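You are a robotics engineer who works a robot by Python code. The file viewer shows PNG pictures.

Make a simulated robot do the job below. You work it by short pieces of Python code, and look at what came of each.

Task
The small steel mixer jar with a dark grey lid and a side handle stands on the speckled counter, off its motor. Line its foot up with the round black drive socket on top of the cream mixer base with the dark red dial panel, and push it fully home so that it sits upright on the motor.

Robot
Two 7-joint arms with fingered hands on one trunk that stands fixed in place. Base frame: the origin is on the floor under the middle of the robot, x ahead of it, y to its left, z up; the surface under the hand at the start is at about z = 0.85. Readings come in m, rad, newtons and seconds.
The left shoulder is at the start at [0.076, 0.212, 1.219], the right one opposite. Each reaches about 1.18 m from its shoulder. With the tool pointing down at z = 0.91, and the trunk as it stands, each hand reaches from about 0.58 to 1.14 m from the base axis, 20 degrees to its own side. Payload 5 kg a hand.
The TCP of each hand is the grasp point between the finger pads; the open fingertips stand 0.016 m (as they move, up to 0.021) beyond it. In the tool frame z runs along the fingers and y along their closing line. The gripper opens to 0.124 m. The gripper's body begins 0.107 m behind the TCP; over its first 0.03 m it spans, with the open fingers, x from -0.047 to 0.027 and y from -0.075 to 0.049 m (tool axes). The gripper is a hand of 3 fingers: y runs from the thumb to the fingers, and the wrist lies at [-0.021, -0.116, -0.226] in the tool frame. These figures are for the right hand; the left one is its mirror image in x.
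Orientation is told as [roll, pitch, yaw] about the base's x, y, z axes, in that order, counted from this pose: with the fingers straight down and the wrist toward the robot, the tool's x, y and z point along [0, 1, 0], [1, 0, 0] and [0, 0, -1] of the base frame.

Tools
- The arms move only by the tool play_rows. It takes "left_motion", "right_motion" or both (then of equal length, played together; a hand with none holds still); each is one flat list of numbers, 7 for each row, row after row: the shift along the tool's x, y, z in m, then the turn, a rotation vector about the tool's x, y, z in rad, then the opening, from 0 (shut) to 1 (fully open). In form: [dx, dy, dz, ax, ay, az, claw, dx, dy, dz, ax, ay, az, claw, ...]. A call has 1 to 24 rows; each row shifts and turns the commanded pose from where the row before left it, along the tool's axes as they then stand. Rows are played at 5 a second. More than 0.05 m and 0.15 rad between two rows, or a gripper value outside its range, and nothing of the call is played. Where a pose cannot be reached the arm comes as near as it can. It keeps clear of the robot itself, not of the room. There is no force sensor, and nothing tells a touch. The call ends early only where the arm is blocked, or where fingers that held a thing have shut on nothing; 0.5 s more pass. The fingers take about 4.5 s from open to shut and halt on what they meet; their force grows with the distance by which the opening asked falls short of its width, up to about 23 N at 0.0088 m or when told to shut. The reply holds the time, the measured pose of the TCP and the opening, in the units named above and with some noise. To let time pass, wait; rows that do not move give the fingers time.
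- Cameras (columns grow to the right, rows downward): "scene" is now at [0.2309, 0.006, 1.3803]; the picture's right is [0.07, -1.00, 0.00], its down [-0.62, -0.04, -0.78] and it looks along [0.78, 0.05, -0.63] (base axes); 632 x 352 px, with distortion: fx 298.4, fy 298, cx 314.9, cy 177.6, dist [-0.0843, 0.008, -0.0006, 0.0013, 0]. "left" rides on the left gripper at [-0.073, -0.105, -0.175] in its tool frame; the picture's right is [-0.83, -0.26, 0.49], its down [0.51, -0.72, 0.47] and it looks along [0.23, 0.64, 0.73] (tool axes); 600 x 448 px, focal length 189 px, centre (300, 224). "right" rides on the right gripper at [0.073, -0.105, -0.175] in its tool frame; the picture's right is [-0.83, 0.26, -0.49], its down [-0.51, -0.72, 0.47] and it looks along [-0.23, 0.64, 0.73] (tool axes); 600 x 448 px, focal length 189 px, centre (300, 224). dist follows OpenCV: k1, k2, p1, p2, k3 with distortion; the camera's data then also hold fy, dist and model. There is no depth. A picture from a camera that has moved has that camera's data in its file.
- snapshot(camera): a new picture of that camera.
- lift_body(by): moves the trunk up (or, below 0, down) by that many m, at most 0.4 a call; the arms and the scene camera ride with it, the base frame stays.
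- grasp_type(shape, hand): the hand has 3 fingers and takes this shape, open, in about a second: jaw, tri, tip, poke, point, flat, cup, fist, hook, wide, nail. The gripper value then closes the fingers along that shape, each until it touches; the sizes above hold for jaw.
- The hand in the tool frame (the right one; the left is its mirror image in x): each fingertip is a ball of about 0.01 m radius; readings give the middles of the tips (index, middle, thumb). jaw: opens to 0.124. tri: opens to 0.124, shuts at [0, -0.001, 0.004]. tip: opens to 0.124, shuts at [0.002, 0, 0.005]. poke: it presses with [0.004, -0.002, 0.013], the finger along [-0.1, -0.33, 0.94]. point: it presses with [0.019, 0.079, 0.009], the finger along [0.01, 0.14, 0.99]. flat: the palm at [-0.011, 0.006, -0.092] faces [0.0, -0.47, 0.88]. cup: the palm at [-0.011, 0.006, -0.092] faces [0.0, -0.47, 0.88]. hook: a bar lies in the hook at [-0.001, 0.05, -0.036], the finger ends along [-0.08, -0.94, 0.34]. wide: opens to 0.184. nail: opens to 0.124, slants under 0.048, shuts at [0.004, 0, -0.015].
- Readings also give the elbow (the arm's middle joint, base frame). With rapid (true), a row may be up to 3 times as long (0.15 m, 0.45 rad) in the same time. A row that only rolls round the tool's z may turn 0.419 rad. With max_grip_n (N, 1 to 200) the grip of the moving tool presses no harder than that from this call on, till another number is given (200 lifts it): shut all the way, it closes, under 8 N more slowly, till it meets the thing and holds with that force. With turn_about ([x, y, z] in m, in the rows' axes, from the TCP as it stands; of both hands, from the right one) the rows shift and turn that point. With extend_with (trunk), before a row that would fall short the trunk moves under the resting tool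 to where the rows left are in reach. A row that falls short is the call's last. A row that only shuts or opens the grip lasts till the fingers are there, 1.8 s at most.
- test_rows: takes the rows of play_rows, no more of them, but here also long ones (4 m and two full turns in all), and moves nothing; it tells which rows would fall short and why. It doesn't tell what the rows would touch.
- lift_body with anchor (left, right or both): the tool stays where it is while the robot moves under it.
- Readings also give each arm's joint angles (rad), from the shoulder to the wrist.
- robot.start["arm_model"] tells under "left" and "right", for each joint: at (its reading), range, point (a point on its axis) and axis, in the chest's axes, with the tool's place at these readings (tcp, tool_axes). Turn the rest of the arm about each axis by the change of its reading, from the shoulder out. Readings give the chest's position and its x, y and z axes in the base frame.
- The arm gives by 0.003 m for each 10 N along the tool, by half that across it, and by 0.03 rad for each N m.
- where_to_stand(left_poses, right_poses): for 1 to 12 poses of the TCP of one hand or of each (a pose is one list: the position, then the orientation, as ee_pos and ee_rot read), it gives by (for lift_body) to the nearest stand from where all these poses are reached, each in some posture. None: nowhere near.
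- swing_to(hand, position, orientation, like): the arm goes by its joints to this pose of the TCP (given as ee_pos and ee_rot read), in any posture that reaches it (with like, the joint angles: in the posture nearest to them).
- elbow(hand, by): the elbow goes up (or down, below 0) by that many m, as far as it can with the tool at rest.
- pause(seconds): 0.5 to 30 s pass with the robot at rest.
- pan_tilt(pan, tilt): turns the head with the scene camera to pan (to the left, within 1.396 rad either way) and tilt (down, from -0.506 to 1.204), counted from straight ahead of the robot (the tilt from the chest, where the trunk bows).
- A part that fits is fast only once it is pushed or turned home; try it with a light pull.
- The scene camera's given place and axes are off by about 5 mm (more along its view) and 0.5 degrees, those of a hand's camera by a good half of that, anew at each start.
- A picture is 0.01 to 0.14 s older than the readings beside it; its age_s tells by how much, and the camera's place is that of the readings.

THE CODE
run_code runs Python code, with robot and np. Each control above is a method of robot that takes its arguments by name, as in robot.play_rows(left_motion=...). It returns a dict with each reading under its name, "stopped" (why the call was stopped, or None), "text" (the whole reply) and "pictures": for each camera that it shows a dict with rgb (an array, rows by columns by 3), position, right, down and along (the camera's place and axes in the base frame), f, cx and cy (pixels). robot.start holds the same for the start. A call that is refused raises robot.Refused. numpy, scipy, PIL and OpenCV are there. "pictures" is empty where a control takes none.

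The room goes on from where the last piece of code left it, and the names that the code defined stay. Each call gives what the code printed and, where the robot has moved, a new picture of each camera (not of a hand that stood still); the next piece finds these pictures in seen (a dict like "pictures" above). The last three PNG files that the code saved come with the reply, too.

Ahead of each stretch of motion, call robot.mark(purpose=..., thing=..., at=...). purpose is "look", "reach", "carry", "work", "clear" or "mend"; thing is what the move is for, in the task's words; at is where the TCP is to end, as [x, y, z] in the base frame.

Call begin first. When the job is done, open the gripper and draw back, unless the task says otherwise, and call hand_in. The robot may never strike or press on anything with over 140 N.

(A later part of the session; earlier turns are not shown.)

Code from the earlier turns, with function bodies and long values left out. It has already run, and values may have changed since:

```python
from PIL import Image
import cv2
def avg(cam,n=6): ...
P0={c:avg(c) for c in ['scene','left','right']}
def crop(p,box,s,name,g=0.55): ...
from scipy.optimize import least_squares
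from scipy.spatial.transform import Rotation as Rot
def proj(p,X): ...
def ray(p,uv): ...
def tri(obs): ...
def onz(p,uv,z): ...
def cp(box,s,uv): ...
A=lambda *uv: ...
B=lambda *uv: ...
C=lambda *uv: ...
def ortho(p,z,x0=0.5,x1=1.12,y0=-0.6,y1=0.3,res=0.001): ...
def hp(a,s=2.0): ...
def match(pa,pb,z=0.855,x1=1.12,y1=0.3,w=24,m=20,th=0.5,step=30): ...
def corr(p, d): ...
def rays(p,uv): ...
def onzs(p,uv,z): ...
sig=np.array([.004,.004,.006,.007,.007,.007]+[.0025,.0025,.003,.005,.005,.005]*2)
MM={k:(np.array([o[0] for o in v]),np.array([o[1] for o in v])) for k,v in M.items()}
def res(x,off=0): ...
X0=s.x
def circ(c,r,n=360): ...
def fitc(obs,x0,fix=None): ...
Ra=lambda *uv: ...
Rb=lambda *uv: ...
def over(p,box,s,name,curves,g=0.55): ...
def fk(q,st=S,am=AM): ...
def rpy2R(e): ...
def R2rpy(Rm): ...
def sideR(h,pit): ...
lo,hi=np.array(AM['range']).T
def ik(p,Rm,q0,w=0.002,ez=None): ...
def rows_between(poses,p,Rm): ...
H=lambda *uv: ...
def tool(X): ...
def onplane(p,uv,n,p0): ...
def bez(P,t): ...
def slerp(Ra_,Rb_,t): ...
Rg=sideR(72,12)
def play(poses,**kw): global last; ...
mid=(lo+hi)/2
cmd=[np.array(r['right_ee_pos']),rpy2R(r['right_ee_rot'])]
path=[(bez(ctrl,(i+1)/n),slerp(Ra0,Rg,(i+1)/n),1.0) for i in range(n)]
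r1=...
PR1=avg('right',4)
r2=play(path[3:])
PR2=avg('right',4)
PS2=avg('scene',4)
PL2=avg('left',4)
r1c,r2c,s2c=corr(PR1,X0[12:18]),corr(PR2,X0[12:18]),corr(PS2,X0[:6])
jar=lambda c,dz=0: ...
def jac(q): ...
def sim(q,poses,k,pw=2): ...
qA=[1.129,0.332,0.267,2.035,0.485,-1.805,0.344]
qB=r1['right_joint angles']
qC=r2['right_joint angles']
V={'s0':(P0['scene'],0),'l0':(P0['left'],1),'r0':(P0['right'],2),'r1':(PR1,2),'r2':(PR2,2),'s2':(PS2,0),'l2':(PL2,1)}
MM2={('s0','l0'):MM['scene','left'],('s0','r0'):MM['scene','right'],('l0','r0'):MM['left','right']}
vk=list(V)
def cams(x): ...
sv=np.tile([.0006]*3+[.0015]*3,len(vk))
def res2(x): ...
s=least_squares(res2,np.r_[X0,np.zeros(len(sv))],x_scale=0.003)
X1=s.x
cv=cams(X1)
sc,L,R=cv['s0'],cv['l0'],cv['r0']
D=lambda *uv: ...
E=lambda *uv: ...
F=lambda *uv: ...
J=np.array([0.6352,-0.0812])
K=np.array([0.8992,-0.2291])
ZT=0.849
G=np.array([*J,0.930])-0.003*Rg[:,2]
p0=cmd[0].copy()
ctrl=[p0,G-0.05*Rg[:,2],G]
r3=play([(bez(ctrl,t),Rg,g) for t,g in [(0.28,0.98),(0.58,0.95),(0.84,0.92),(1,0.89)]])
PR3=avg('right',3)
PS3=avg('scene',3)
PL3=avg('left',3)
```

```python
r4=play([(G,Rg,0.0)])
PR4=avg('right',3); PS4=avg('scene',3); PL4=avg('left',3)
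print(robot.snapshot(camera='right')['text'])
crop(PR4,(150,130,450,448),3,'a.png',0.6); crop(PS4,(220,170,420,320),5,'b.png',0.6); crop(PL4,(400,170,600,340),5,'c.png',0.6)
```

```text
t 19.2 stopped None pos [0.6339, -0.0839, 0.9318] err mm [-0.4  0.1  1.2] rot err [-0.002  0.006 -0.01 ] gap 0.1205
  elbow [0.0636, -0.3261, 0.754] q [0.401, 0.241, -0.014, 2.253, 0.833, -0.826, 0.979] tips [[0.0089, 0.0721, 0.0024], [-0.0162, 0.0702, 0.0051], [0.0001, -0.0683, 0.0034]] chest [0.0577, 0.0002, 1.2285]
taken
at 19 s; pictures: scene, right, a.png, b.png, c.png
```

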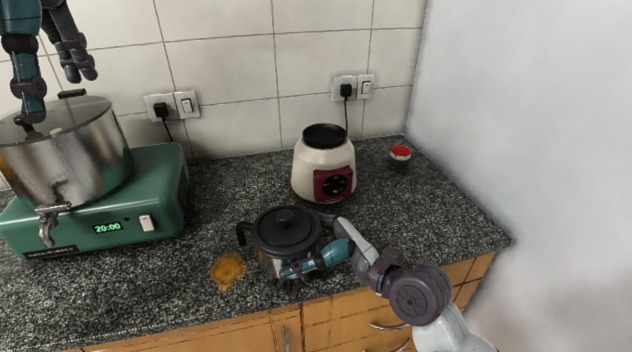

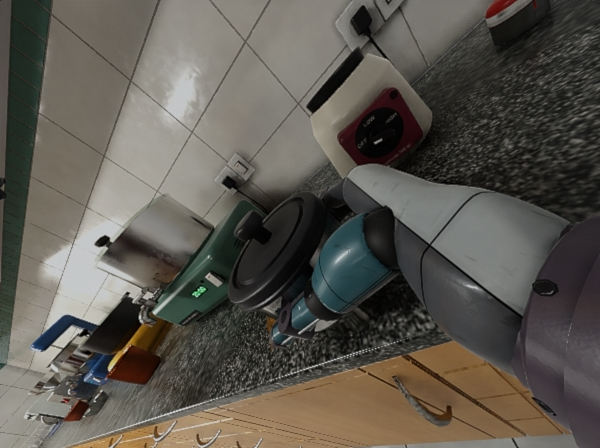

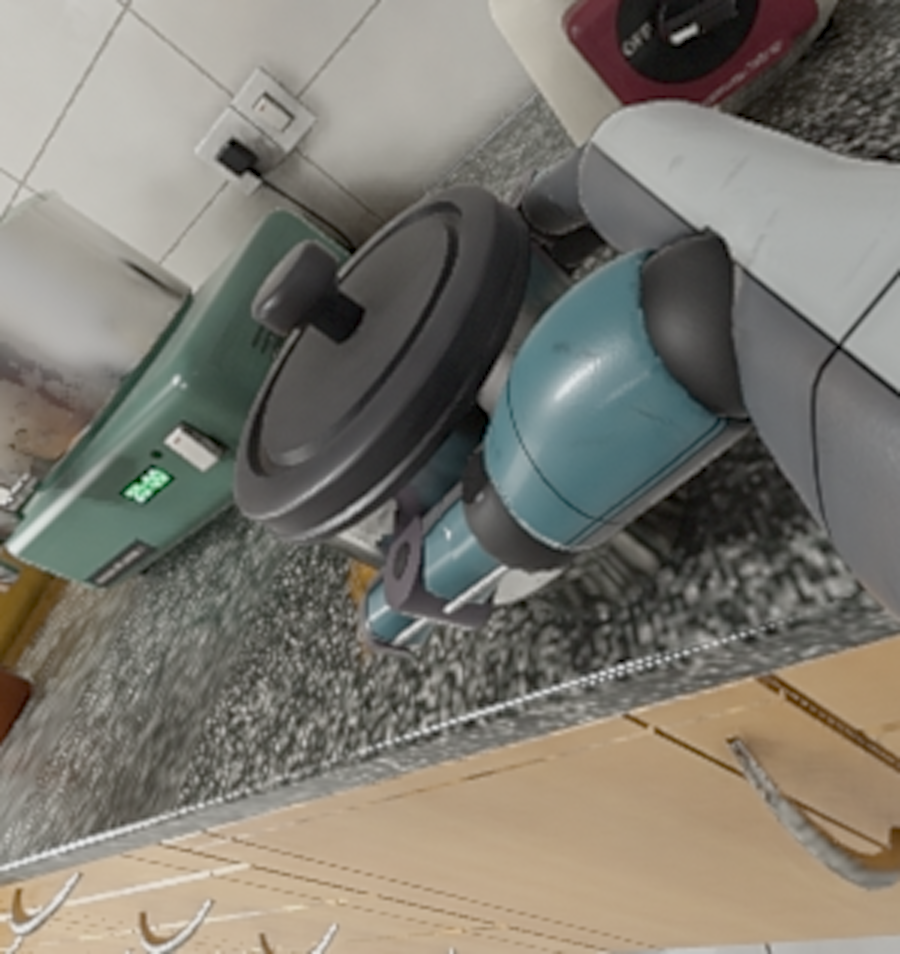

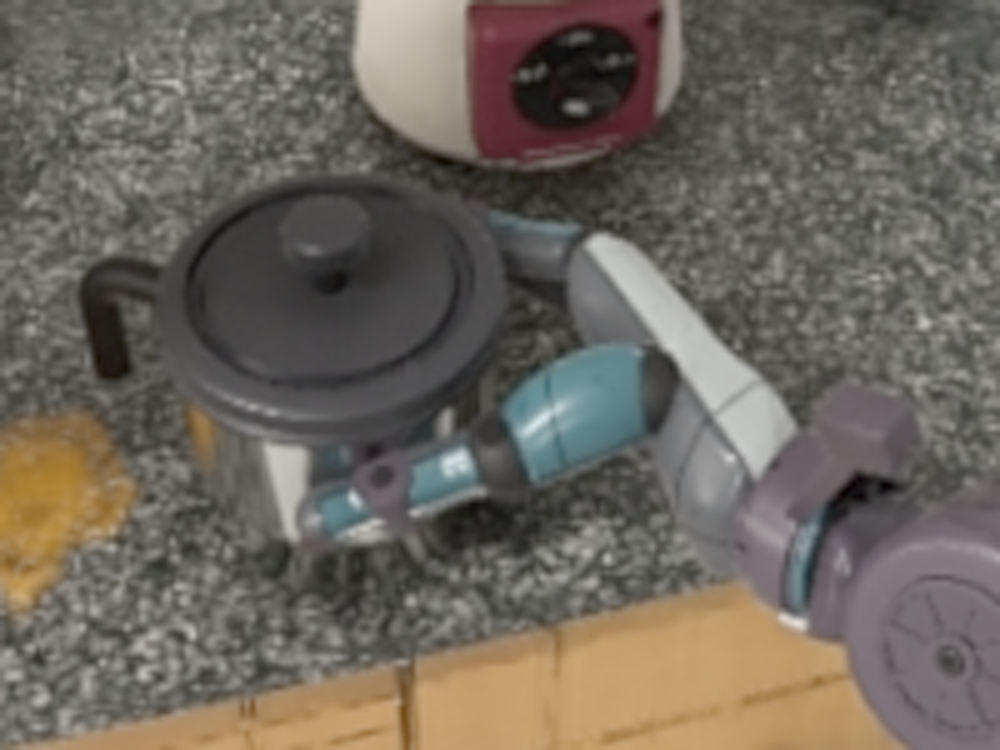

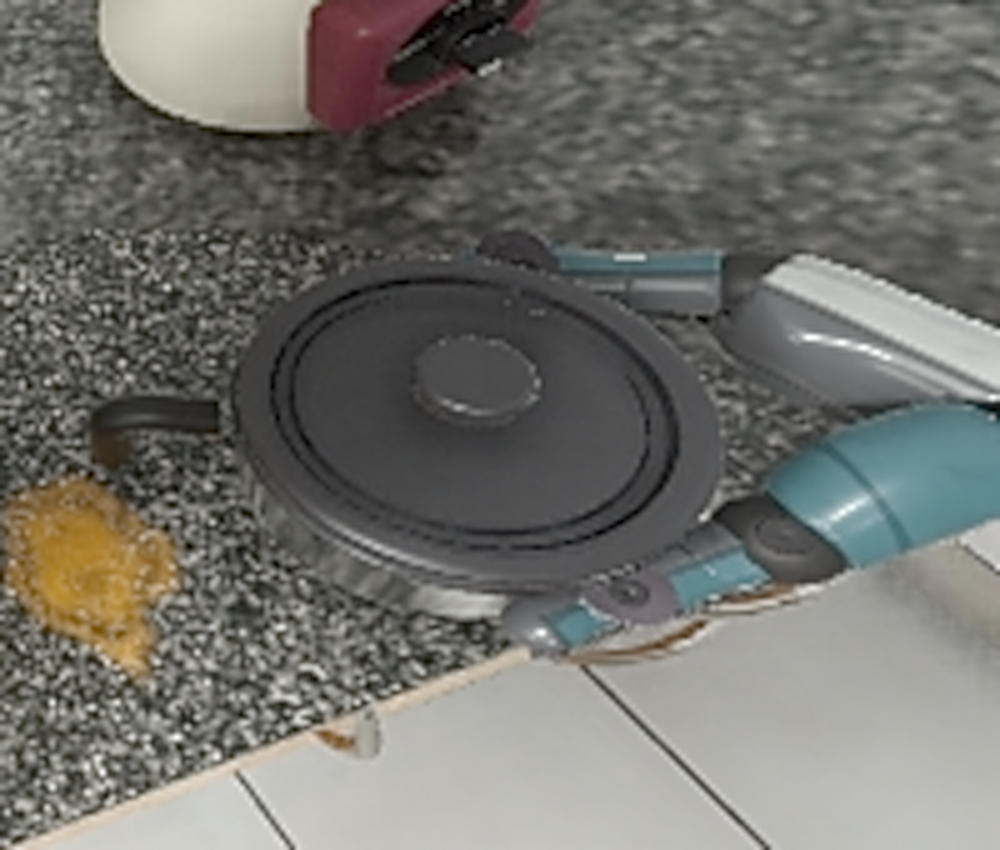

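```python
robot.mark(purpose='carry',thing='small steel mixer jar',at=[0.895,-0.235,1.09])
r5=play([(G+[0,0,dz],Rg,0.0) for dz in [0.006,0.018,0.035]])
PR5=avg('right',3); PS5=avg('scene',3); PL5=avg('left',3)
crop(PR5,(150,130,450,448),3,'a.png',0.6); crop(PS5,(220,170,420,320),5,'b.png',0.6); crop(PL5,(400,170,600,340),5,'c.png',0.6)
```

```text
t 20.3 stopped None pos [0.6348, -0.0827, 0.965] err mm [ 0.5  1.3 -0.6] rot err [-0.004  0.01  -0.006] gap 0.1062
  elbow [0.0886, -0.3256, 0.7536] q [0.449, 0.239, -0.003, 2.297, 0.801, -0.902, 1.047] tips [[0.0079, 0.0507, 0.0085], [-0.0153, 0.0546, 0.0057], [-0.0001, -0.0398, 0.0074]] chest [0.0577, 0.0004, 1.2285]
at 20 s; pictures: scene, right, a.png, b.png, c.png
```

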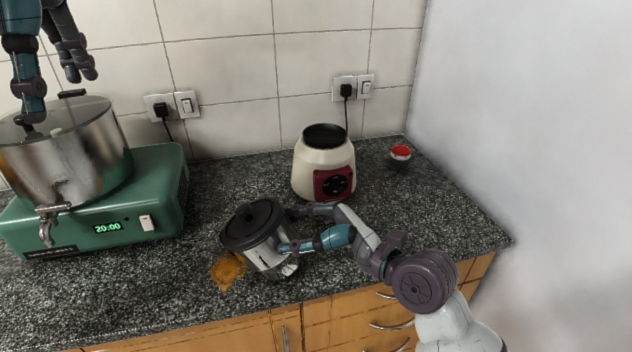

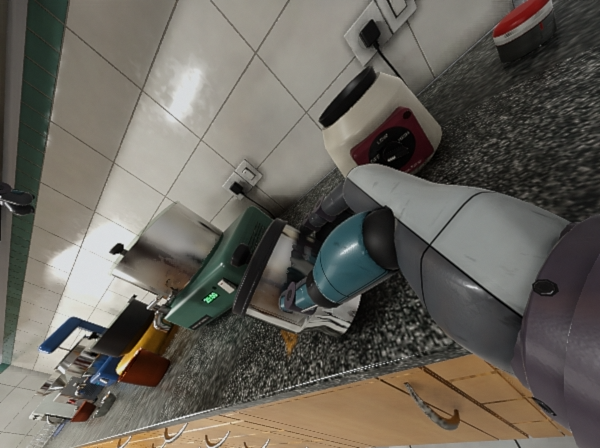

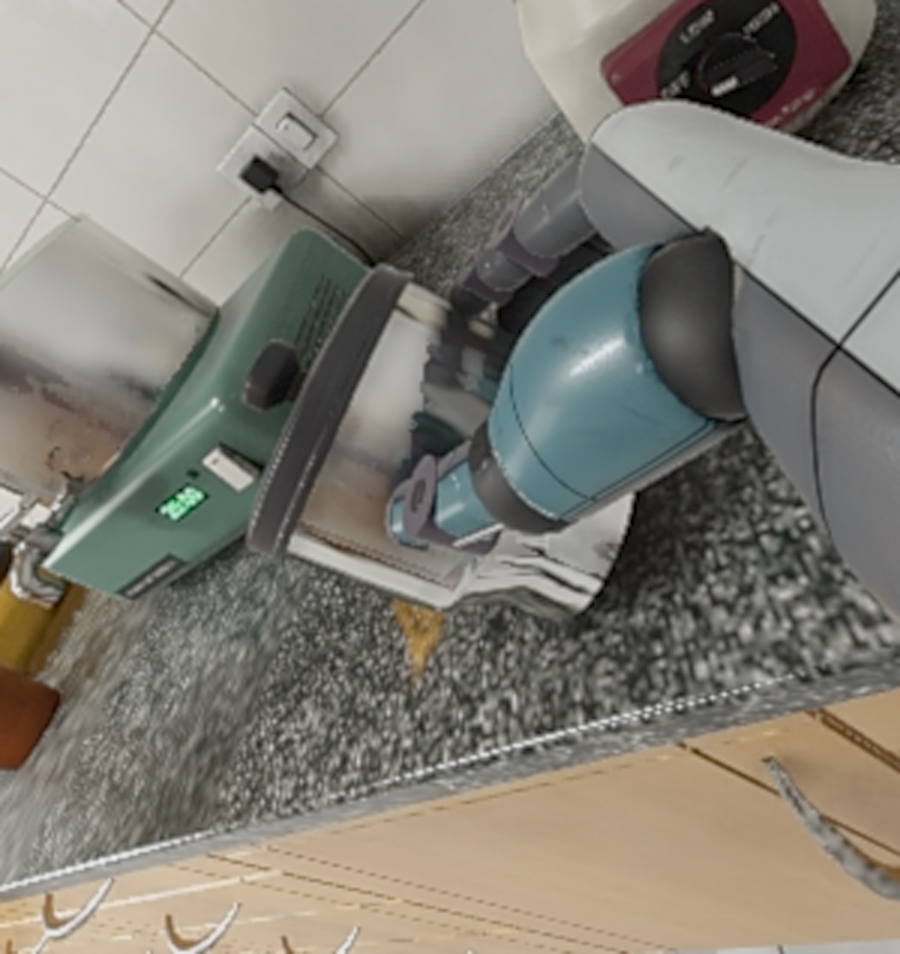

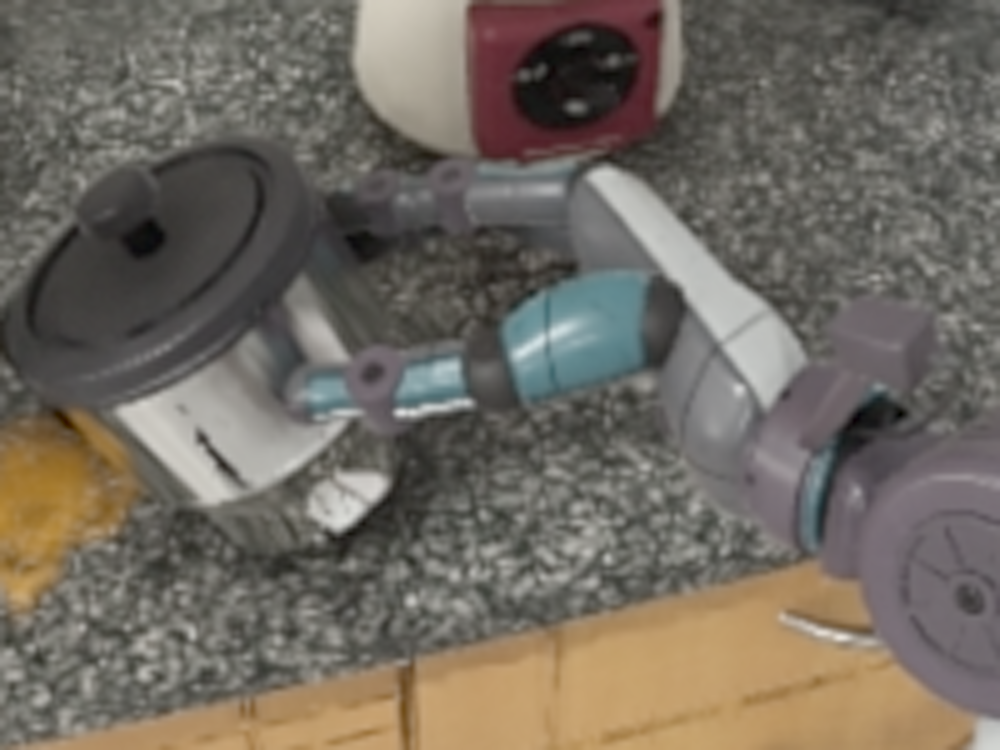

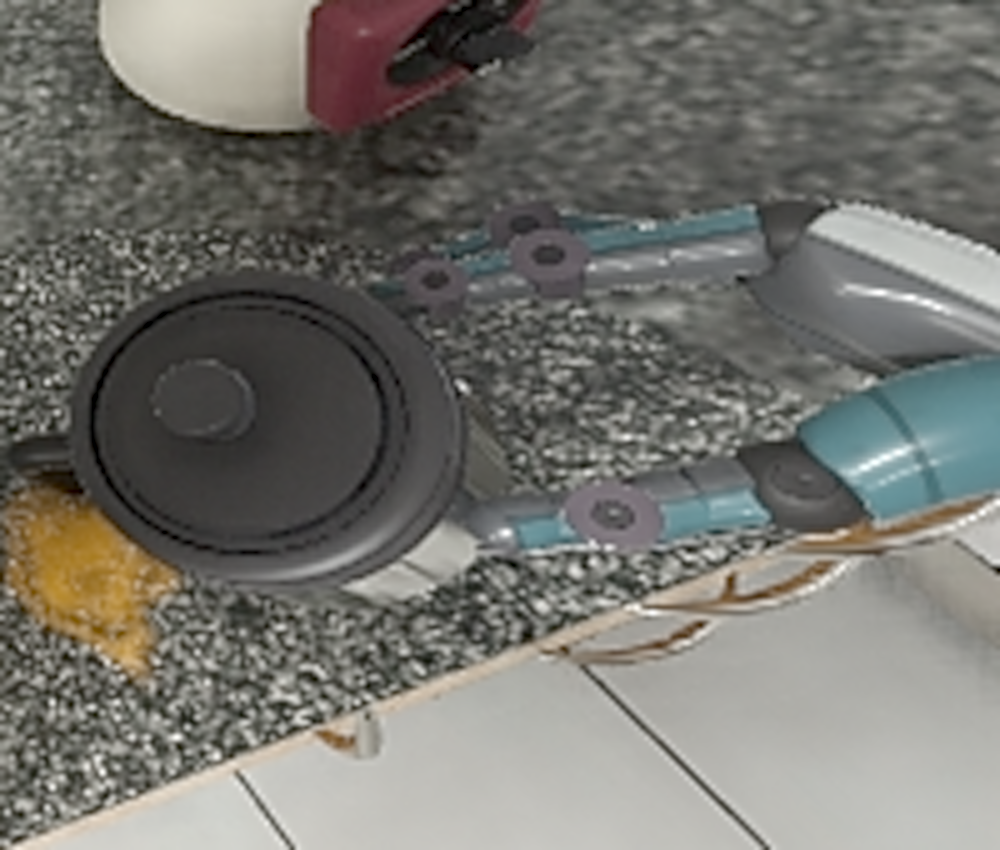

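```python
r=robot.snapshot(camera='scene'); print({k:v for k,v in r.items() if k!='pictures'})
PR6=avg('right',2); PS6=avg('scene',2); PL6=avg('left',2)
crop(PR6,(200,170,400,370),5,'a.png',0.6); crop(PS6,(190,170,370,310),6,'b.png',0.6); crop(PL6,(380,190,560,320),6,'c.png',0.6)
```

```text
{'stopped': None, 'text': 'taken', 'taken': ''}
at 20 s; pictures: a.png, b.png, c.png
```

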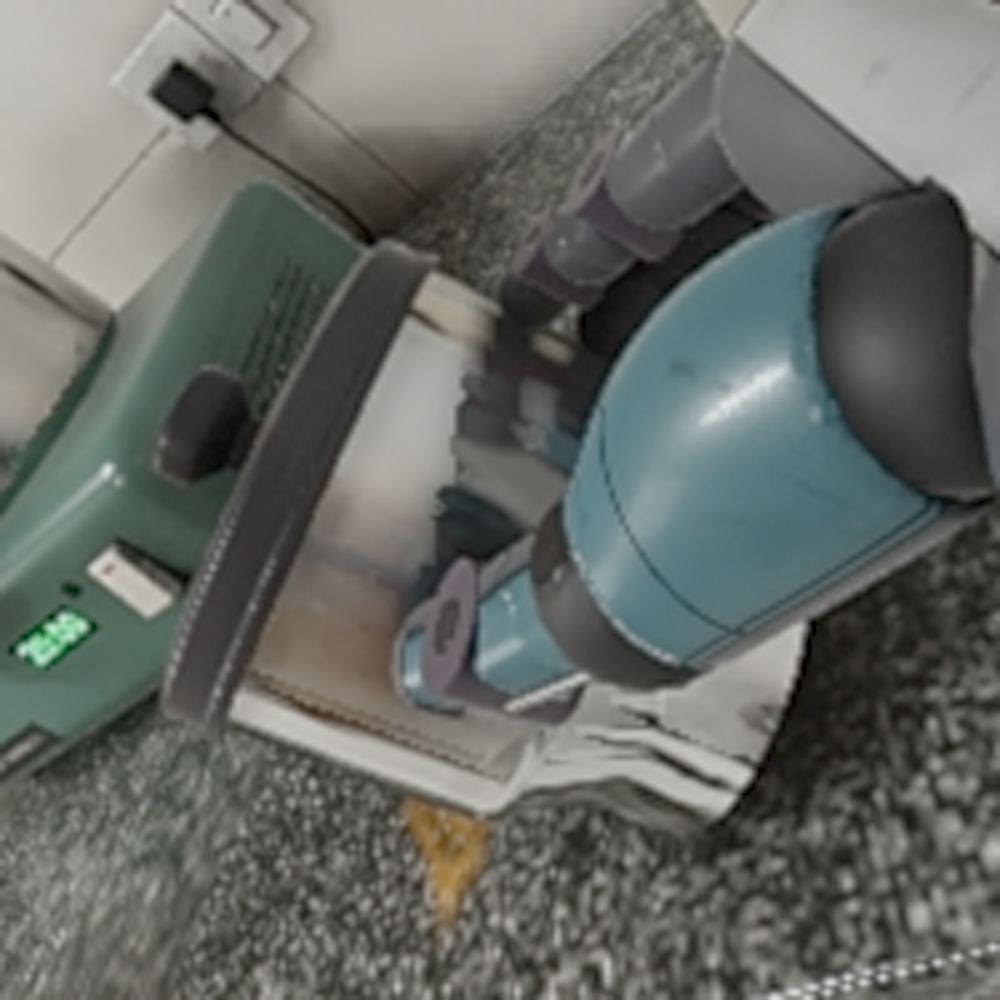

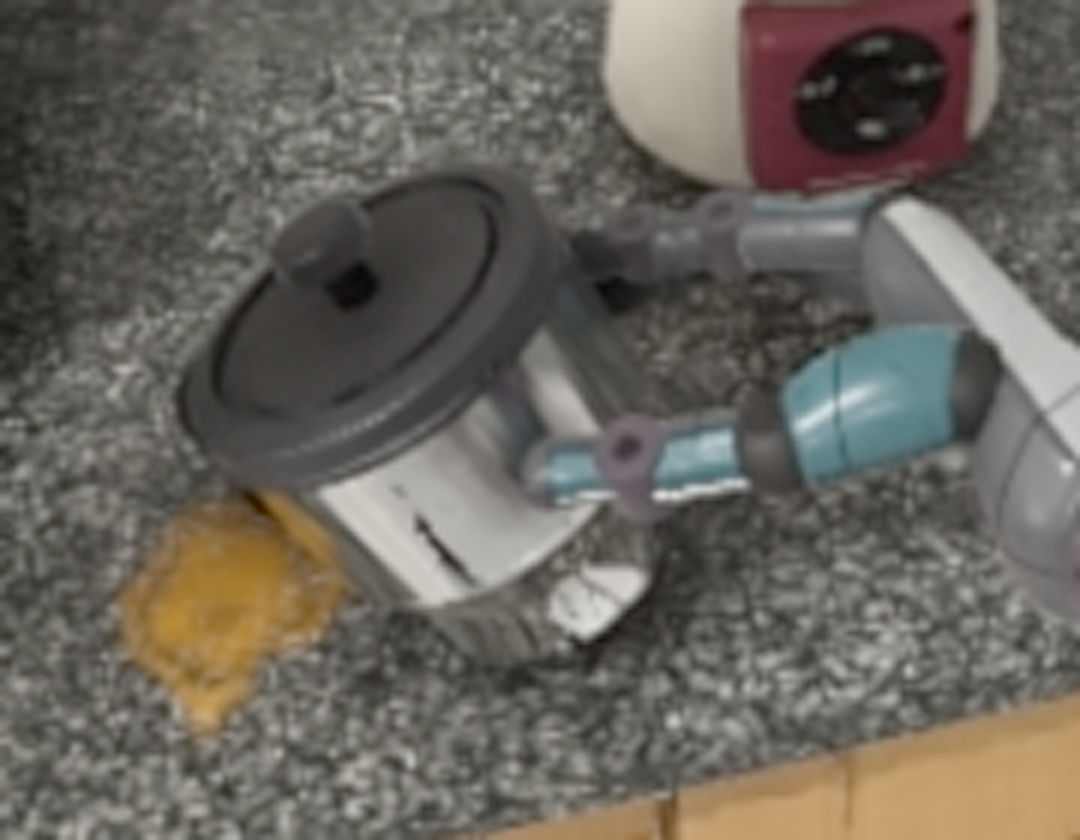

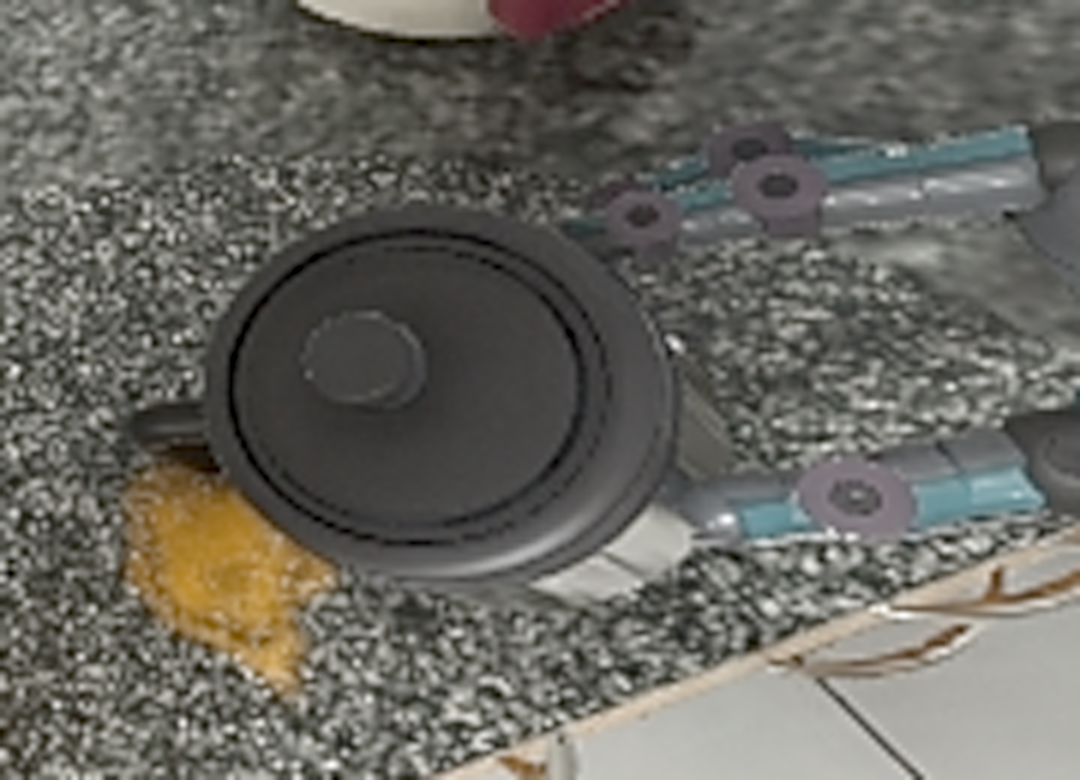

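```python
def cc(p,i): return corr(p,X1[6*i:6*i+6])
s6,l6,r6=cc(PS6,0),cc(PL6,1),cc(PR6,2)
# jar model, heights above the foot's bottom
HG,RGv=0.9777-ZT,0.0545; HL,RL=0.9613-ZT,0.0647; HB,RB=0.8993-ZT,0.0613; HK=1.0074-ZT
def jR(x): return Rot.from_rotvec([x[3],x[4],0]).as_matrix()
def jcirc(x,h,r): return circ([0,0,h],r)@jR(x).T+x[:3]
def jarc(x): return [jcirc(x,HB,RB),jcirc(x,0,.05),jcirc(x,HL,RL),jcirc(x,HG,RGv),jcirc(x,HK,.014)]
def cdist(p,X,uv):
    c=proj(p,X); out=[]
    for u in uv:
        i=np.argmin(np.linalg.norm(c[:-1]-u,axis=1)); t=c[i+1]-c[i]; t/=np.linalg.norm(t); d=u-c[i]; out.append(d[0]*t[1]-d[1]*t[0])
    return np.array(out)
def fitjar(cobs,pobs,x0):
    def f(x):
        r=[cdist(p,jcirc(x,h,rr),uv) for p,h,rr,uv in cobs]
        r+=[proj(p,x[:3]+jR(x)[:,2]*h)[0]-uv for p,h,uv in pobs]
        return np.concatenate(r)
    s=least_squares(f,x0,diff_step=None,x_scale=[.001]*3+[.01]*2); print('jar',s.x.round(4),'tilt',np.degrees(np.hypot(*s.x[3:5])).round(1),'axis',jR(s.x)[:,2].round(3),'rms',np.std(s.fun).round(2)); return s.x
a_=lambda *uv:cp((200,170),5,uv); b_=lambda *uv:cp((190,170),6,uv); c_=lambda *uv:cp((380,190),6,uv)
xj=fitjar([(l6,HG,RGv,[c_(*u) for u in [(233,385),(262,300),(340,246),(430,233),(520,260)]]),
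 (s6,HL,RL,[b_(*u) for u in [(320,485),(400,452),(480,398),(545,325)]]),
 (s6,HB,RB,[b_(*u) for u in [(420,609),(490,590),(550,552),(595,510)]]),
 (r6,HL,RL,[a_(*u) for u in [(232,700),(290,560),(350,430),(415,295)]])],
 [(s6,HK,b_(312,230)),(l6,HK,c_(360,358)),(r6,HK,a_(178,420))],np.array([.64,-.07,.87,-.4,.1]))
over(r6,(200,170,400,370),5,'a.png',jarc(xj));over(s6,(190,170,370,310),6,'b.png',jarc(xj));over(l6,(380,190,560,320),6,'c.png',jarc(xj))
f=jcirc(xj,0,.05);print(f[f[:,2].argmin()])
```

```text
jar [ 0.6452 -0.0584  0.868  -0.3717  0.1444] tilt 22.8 axis [0.141 0.362 0.922] rms 0.61
[ 0.66153849 -0.01527378  0.84853871]
at 20 s; pictures: a.png, b.png, c.png
```

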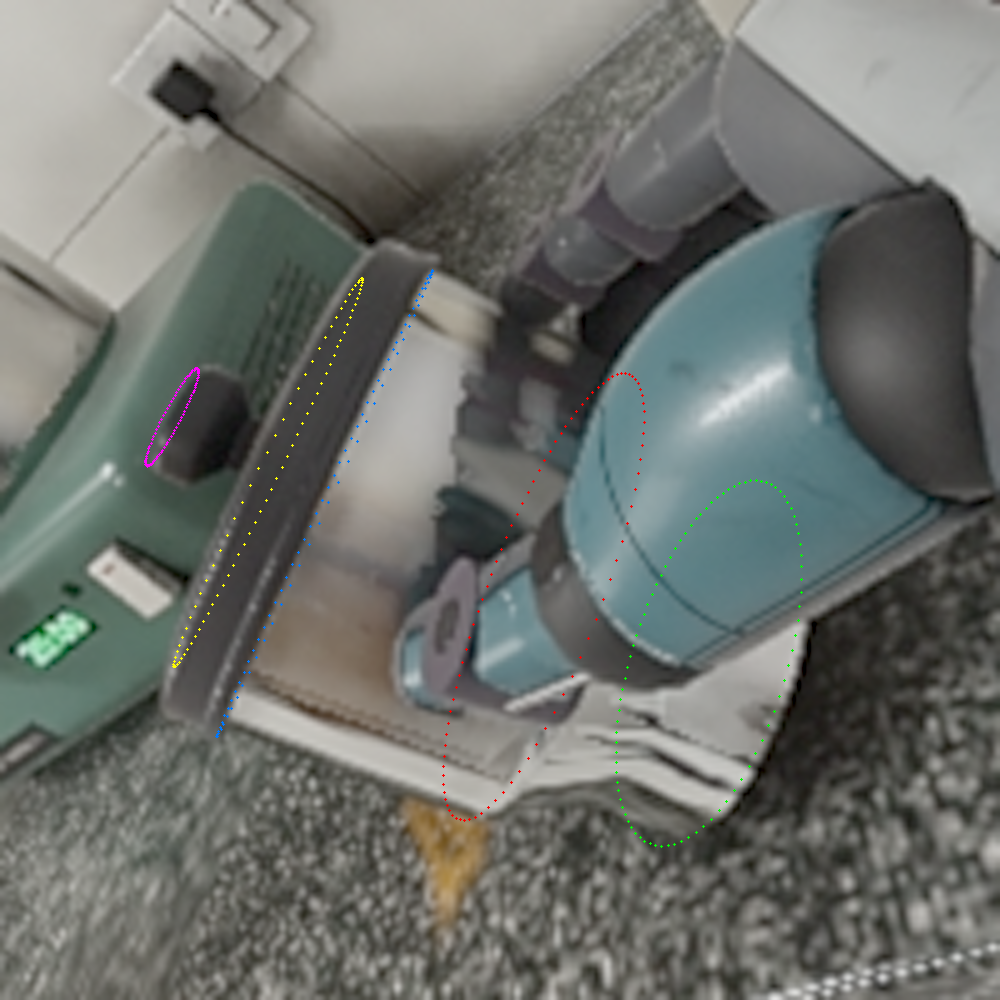

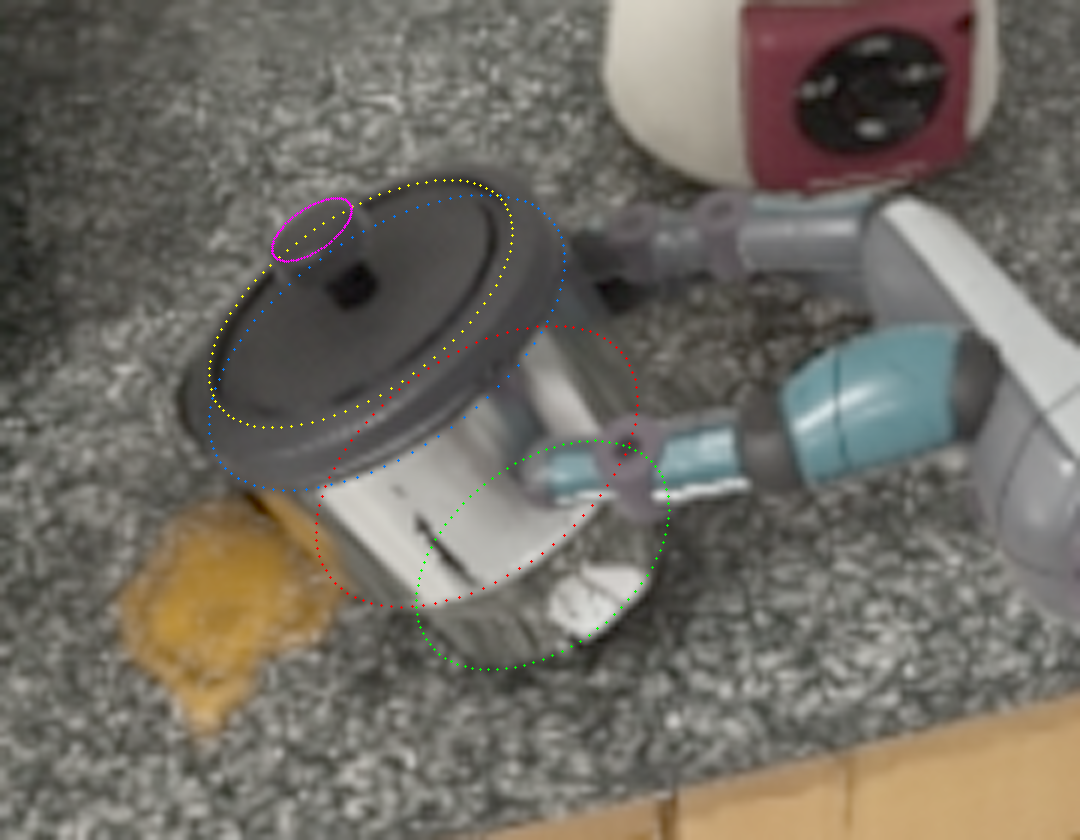

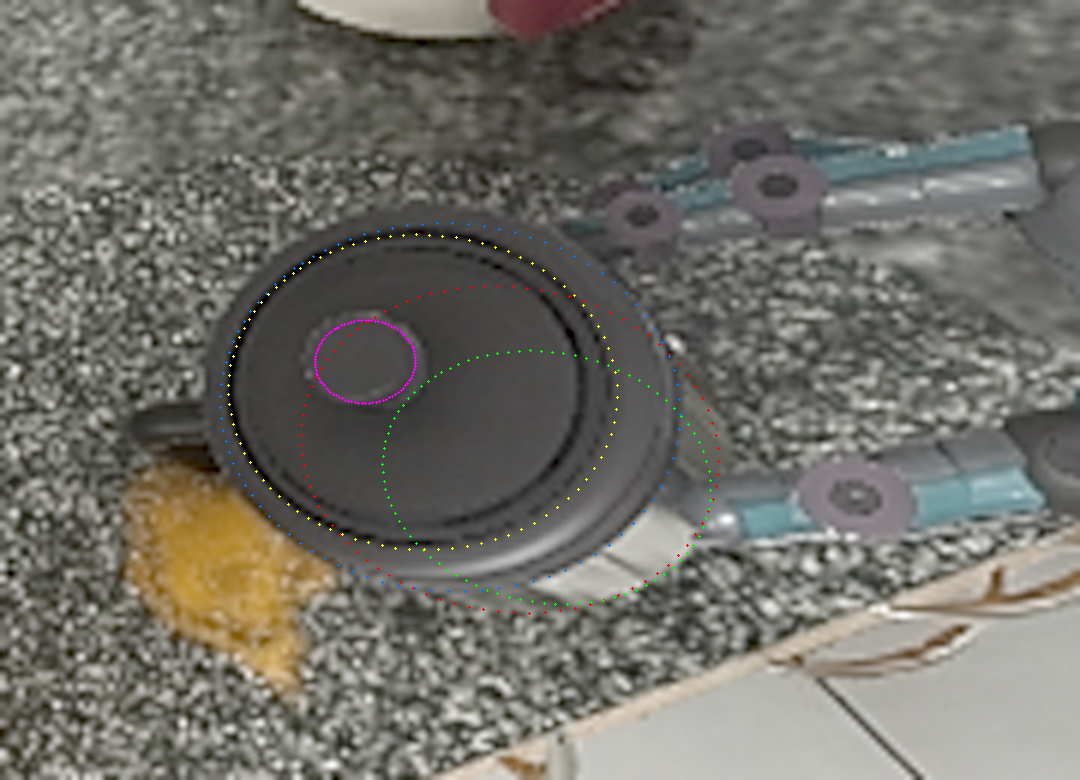

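```python
def totool(X,st): return (rpy2R(st['right_ee_rot']).T@(np.array(X)-st['right_ee_pos'])).round(4)
S5=lambda *uv:cp((220,170),5,uv); L5=lambda *uv:cp((400,170),5,uv)
for tag,ps,pl,st,pts in [('0.164',PS3,PL3,r3,[('mcp',S5(585,243),L5(745,272)),('pip',S5(497,185),L5(540,218)),('dip',S5(441,180),L5(432,226)),('t base',S5(650,385),None),('t mcp',S5(507,470),L5(783,545)),('t ip',S5(403,508),L5(688,626)),('t tip',S5(343,577),L5(632,683))]),
  ('0.12',PS4,PL4,r4,[('pip',None,L5(514,248)),('t mcp',S5(500,458),L5(780,545)),('t ip',S5(381,474),L5(630,592)),('t tip',S5(318,520),L5(540,625))]),
  ('0.075',PS6,PL6,r5,[('pip',b_(721,210),c_(778,186)),('dip',b_(635,223),c_(642,215)),('m pip',None,c_(748,150)),('t mcp',b_(770,440),c_(1060,460)),('t ip',b_(627,444),c_(855,496)),('t tip',b_(545,470),c_(700,512))])]:
    print(tag,st['right_fingertips'])
    Rm=rpy2R(st['right_ee_rot']);p0=np.array(st['right_ee_pos'])
    for nm,a,b in pts:
        if a is not None and b is not None:
            X,e=tri([(cc(ps,0),a),(cc(pl,1),b)]); print('  ',nm,totool(X,st),e)
        elif b is not None:
            x=-0.002 if nm[0]=='m' else 0.022
            print('  ',nm,totool(onplane(cc(pl,1),b,Rm[:,0],p0+x*Rm[:,0]),st))
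        else: print('  ',nm,totool(onplane(cc(ps,0),a,Rm[:,0],p0+0.005*Rm[:,0]),st))
def toolview(p,st,x=0.008,res=0.0004):
    Rm=rpy2R(st['right_ee_rot']);p0=np.array(st['right_ee_pos'])
    zs=np.arange(0.08,-0.16,-res);ys=np.arange(-0.125,0.125,res);Z,Y=np.meshgrid(zs,ys,indexing='ij')
    X=np.stack([np.full(Z.size,x),Y.ravel(),Z.ravel()],1)@Rm.T+p0
    uv=proj(p,X).reshape(*Z.shape,2).astype(np.float32)
    a=cv2.remap(np.asarray(p['rgb']).astype(np.float32),uv[...,0],uv[...,1],cv2.INTER_CUBIC).clip(0,255)
    a=(255*(a/255)**0.6).astype(np.uint8).copy()
    for y in np.arange(-0.12,0.121,0.02):
        for z in np.arange(-0.14,0.07,0.02): cv2.circle(a,(int((y+.125)/res),int((.08-z)/res)),3 if abs(y)+abs(z)<1e-6 else 1,(255,0,0),-1)
    return a
Image.fromarray(np.hstack([toolview(cc(PL2,1),r2),toolview(cc(PL3,1),r3)])).save('a.png')
Image.fromarray(np.hstack([toolview(cc(PL4,1),r4),toolview(cc(PL6,1),r5)])).save('b.png')
```

```text
0.164 [[0.0083, 0.0915, -0.0109], [-0.0158, 0.0937, -0.0111], [0.0, -0.0919, -0.0098]]
   mcp [ 0.0191  0.0347 -0.096 ] [array([-0.,  0.]), array([ 0., -0.])]
   pip [ 0.0206  0.0757 -0.0588] [array([ 0.1, -0.1]), array([-0.1,  0.1])]
   dip [ 0.0148  0.0894 -0.0309] [array([-0.3,  0.3]), array([ 0.4, -0.4])]
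   t base [ 0.005  -0.0302 -0.1178]
   t mcp [-0.0043 -0.0544 -0.0644] [array([ 0.5, -0.4]), array([-0.6,  0.5])]
   t ip [ 0.0086 -0.0782 -0.0302] [array([ 0.1, -0.1]), array([-0.1,  0.1])]
   t tip [-0.0038 -0.0943 -0.0089] [array([ 1.2, -1. ]), array([-1. ,  1.1])]
0.12 [[0.0089, 0.0721, 0.0024], [-0.0162, 0.0702, 0.0051], [0.0001, -0.0683, 0.0034]]
   pip [ 0.022   0.0657 -0.0461]
   t mcp [ 0.0029 -0.0553 -0.0625] [array([ 0.2, -0.2]), array([-0.3,  0.3])]
   t ip [ 0.0123 -0.066  -0.0213] [array([ 0., -0.]), array([-0.1,  0. ])]
   t tip [-0.0023 -0.0719  0.0048] [array([ 0.4, -0.3]), array([-0.4,  0.4])]
0.075 [[0.0079, 0.0507, 0.0085], [-0.0153, 0.0546, 0.0057], [-0.0001, -0.0398, 0.0074]]
   pip [ 0.0201  0.0454 -0.0419] [array([ 0., -0.]), array([-0.1,  0.1])]
   dip [ 0.0158  0.0498 -0.0107] [array([ 0., -0.]), array([-0.,  0.])]
   m pip [-0.002   0.0697 -0.0454]
   t mcp [ 0.004  -0.0437 -0.0594] [array([-0.,  0.]), array([-0., -0.])]
   t ip [ 0.0119 -0.0467 -0.0183] [array([-0., -0.]), array([-0.,  0.])]
   t tip [-0.0022 -0.041   0.0127] [array([-0.3,  0.2]), array([ 0.2, -0.2])]
at 20 s; pictures: a.png, b.png
```

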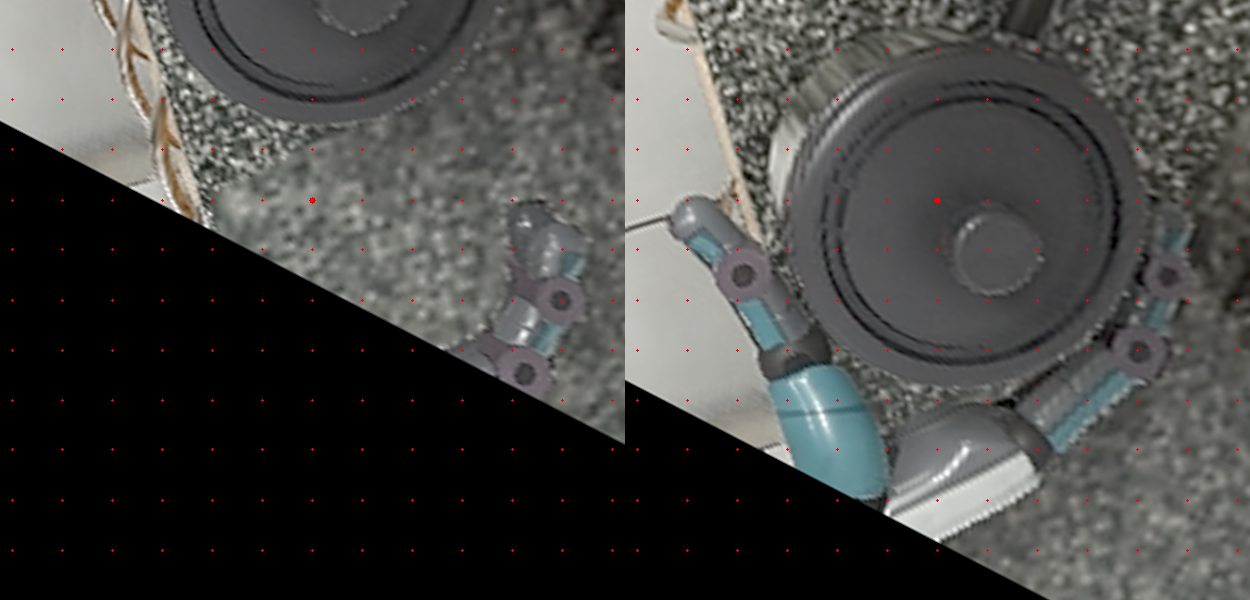

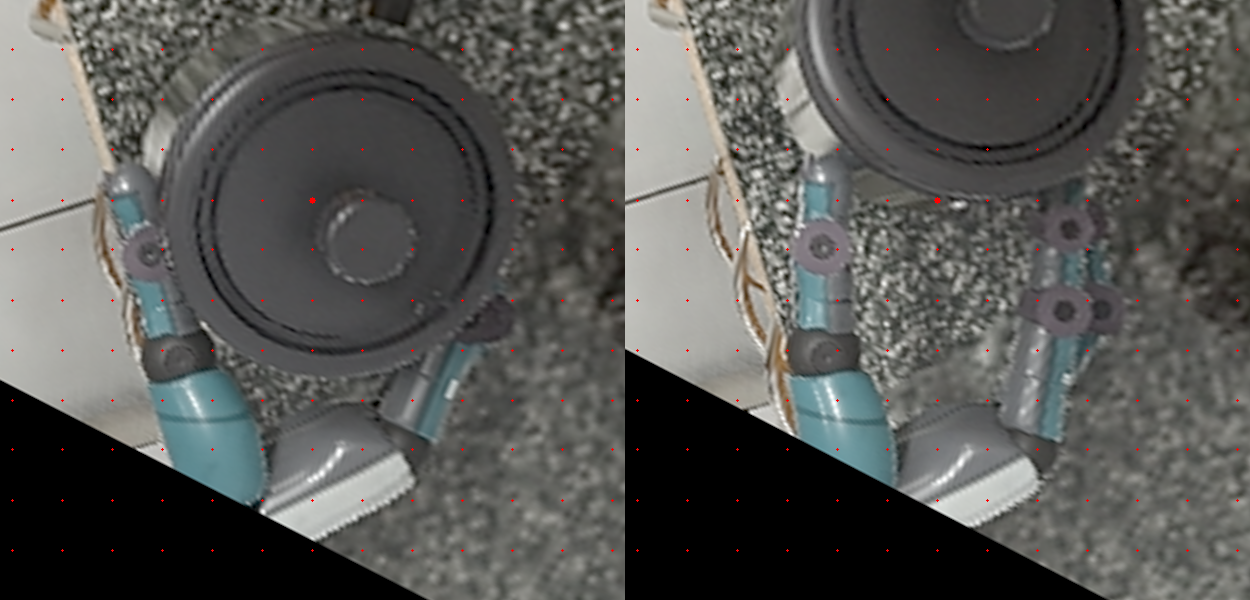

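```python
piv=np.array([0.6615,-0.0153,ZT]); ax=np.array([xj[3],xj[4],0]); 
tipw=cmd[0]+0.007*Rg[:,2]
arc=[(cmd[0]+(piv+Rot.from_rotvec(-ax*t).apply(tipw-piv))-tipw,Rg,0.41) for t in [0.1,0.28,0.5,0.72,0.9,1.03]]
arc.append((arc[-1][0]-0.012*Rg[:,2],Rg,0.41))
print([p.round(3) for p,_,_ in arc])
robot.mark(purpose='mend',thing='small steel mixer jar',at=arc[-1][0].round(4).tolist())
r7=play(arc)
PR7=avg('right',3); PS7=avg('scene',3); PL7=avg('left',3)
crop(PR7,(200,170,400,370),5,'a.png',0.6); crop(PS7,(190,170,370,310),6,'b.png',0.6); crop(PL7,(380,190,560,320),6,'c.png',0.6)
```

```text
[array([ 0.633, -0.088,  0.963]), array([ 0.63 , -0.096,  0.957]), array([ 0.627, -0.104,  0.95 ]), array([ 0.623, -0.112,  0.942]), array([ 0.621, -0.118,  0.935]), array([ 0.62 , -0.122,  0.929]), array([ 0.616, -0.133,  0.932])]
t 22.0 stopped stopped in row 7 (right hand): the held thing left the tool; the commanded pose is now the measured one pos [0.6157, -0.1328, 0.9311] err mm [-0.3  0.  -0.7] rot err [-0.004  0.01  -0.006] gap 0.075
  elbow [0.0432, -0.3669, 0.7694] q [0.344, 0.328, 0.068, 2.271, 0.967, -0.801, 0.944] tips [[0.009, 0.0499, 0.0054], [-0.0149, 0.0467, 0.0041], [0.0006, -0.0472, 0.0037]] chest [0.0576, 0.0001, 1.2285]
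at 22 s; pictures: scene, right, a.png, b.png, c.png
```

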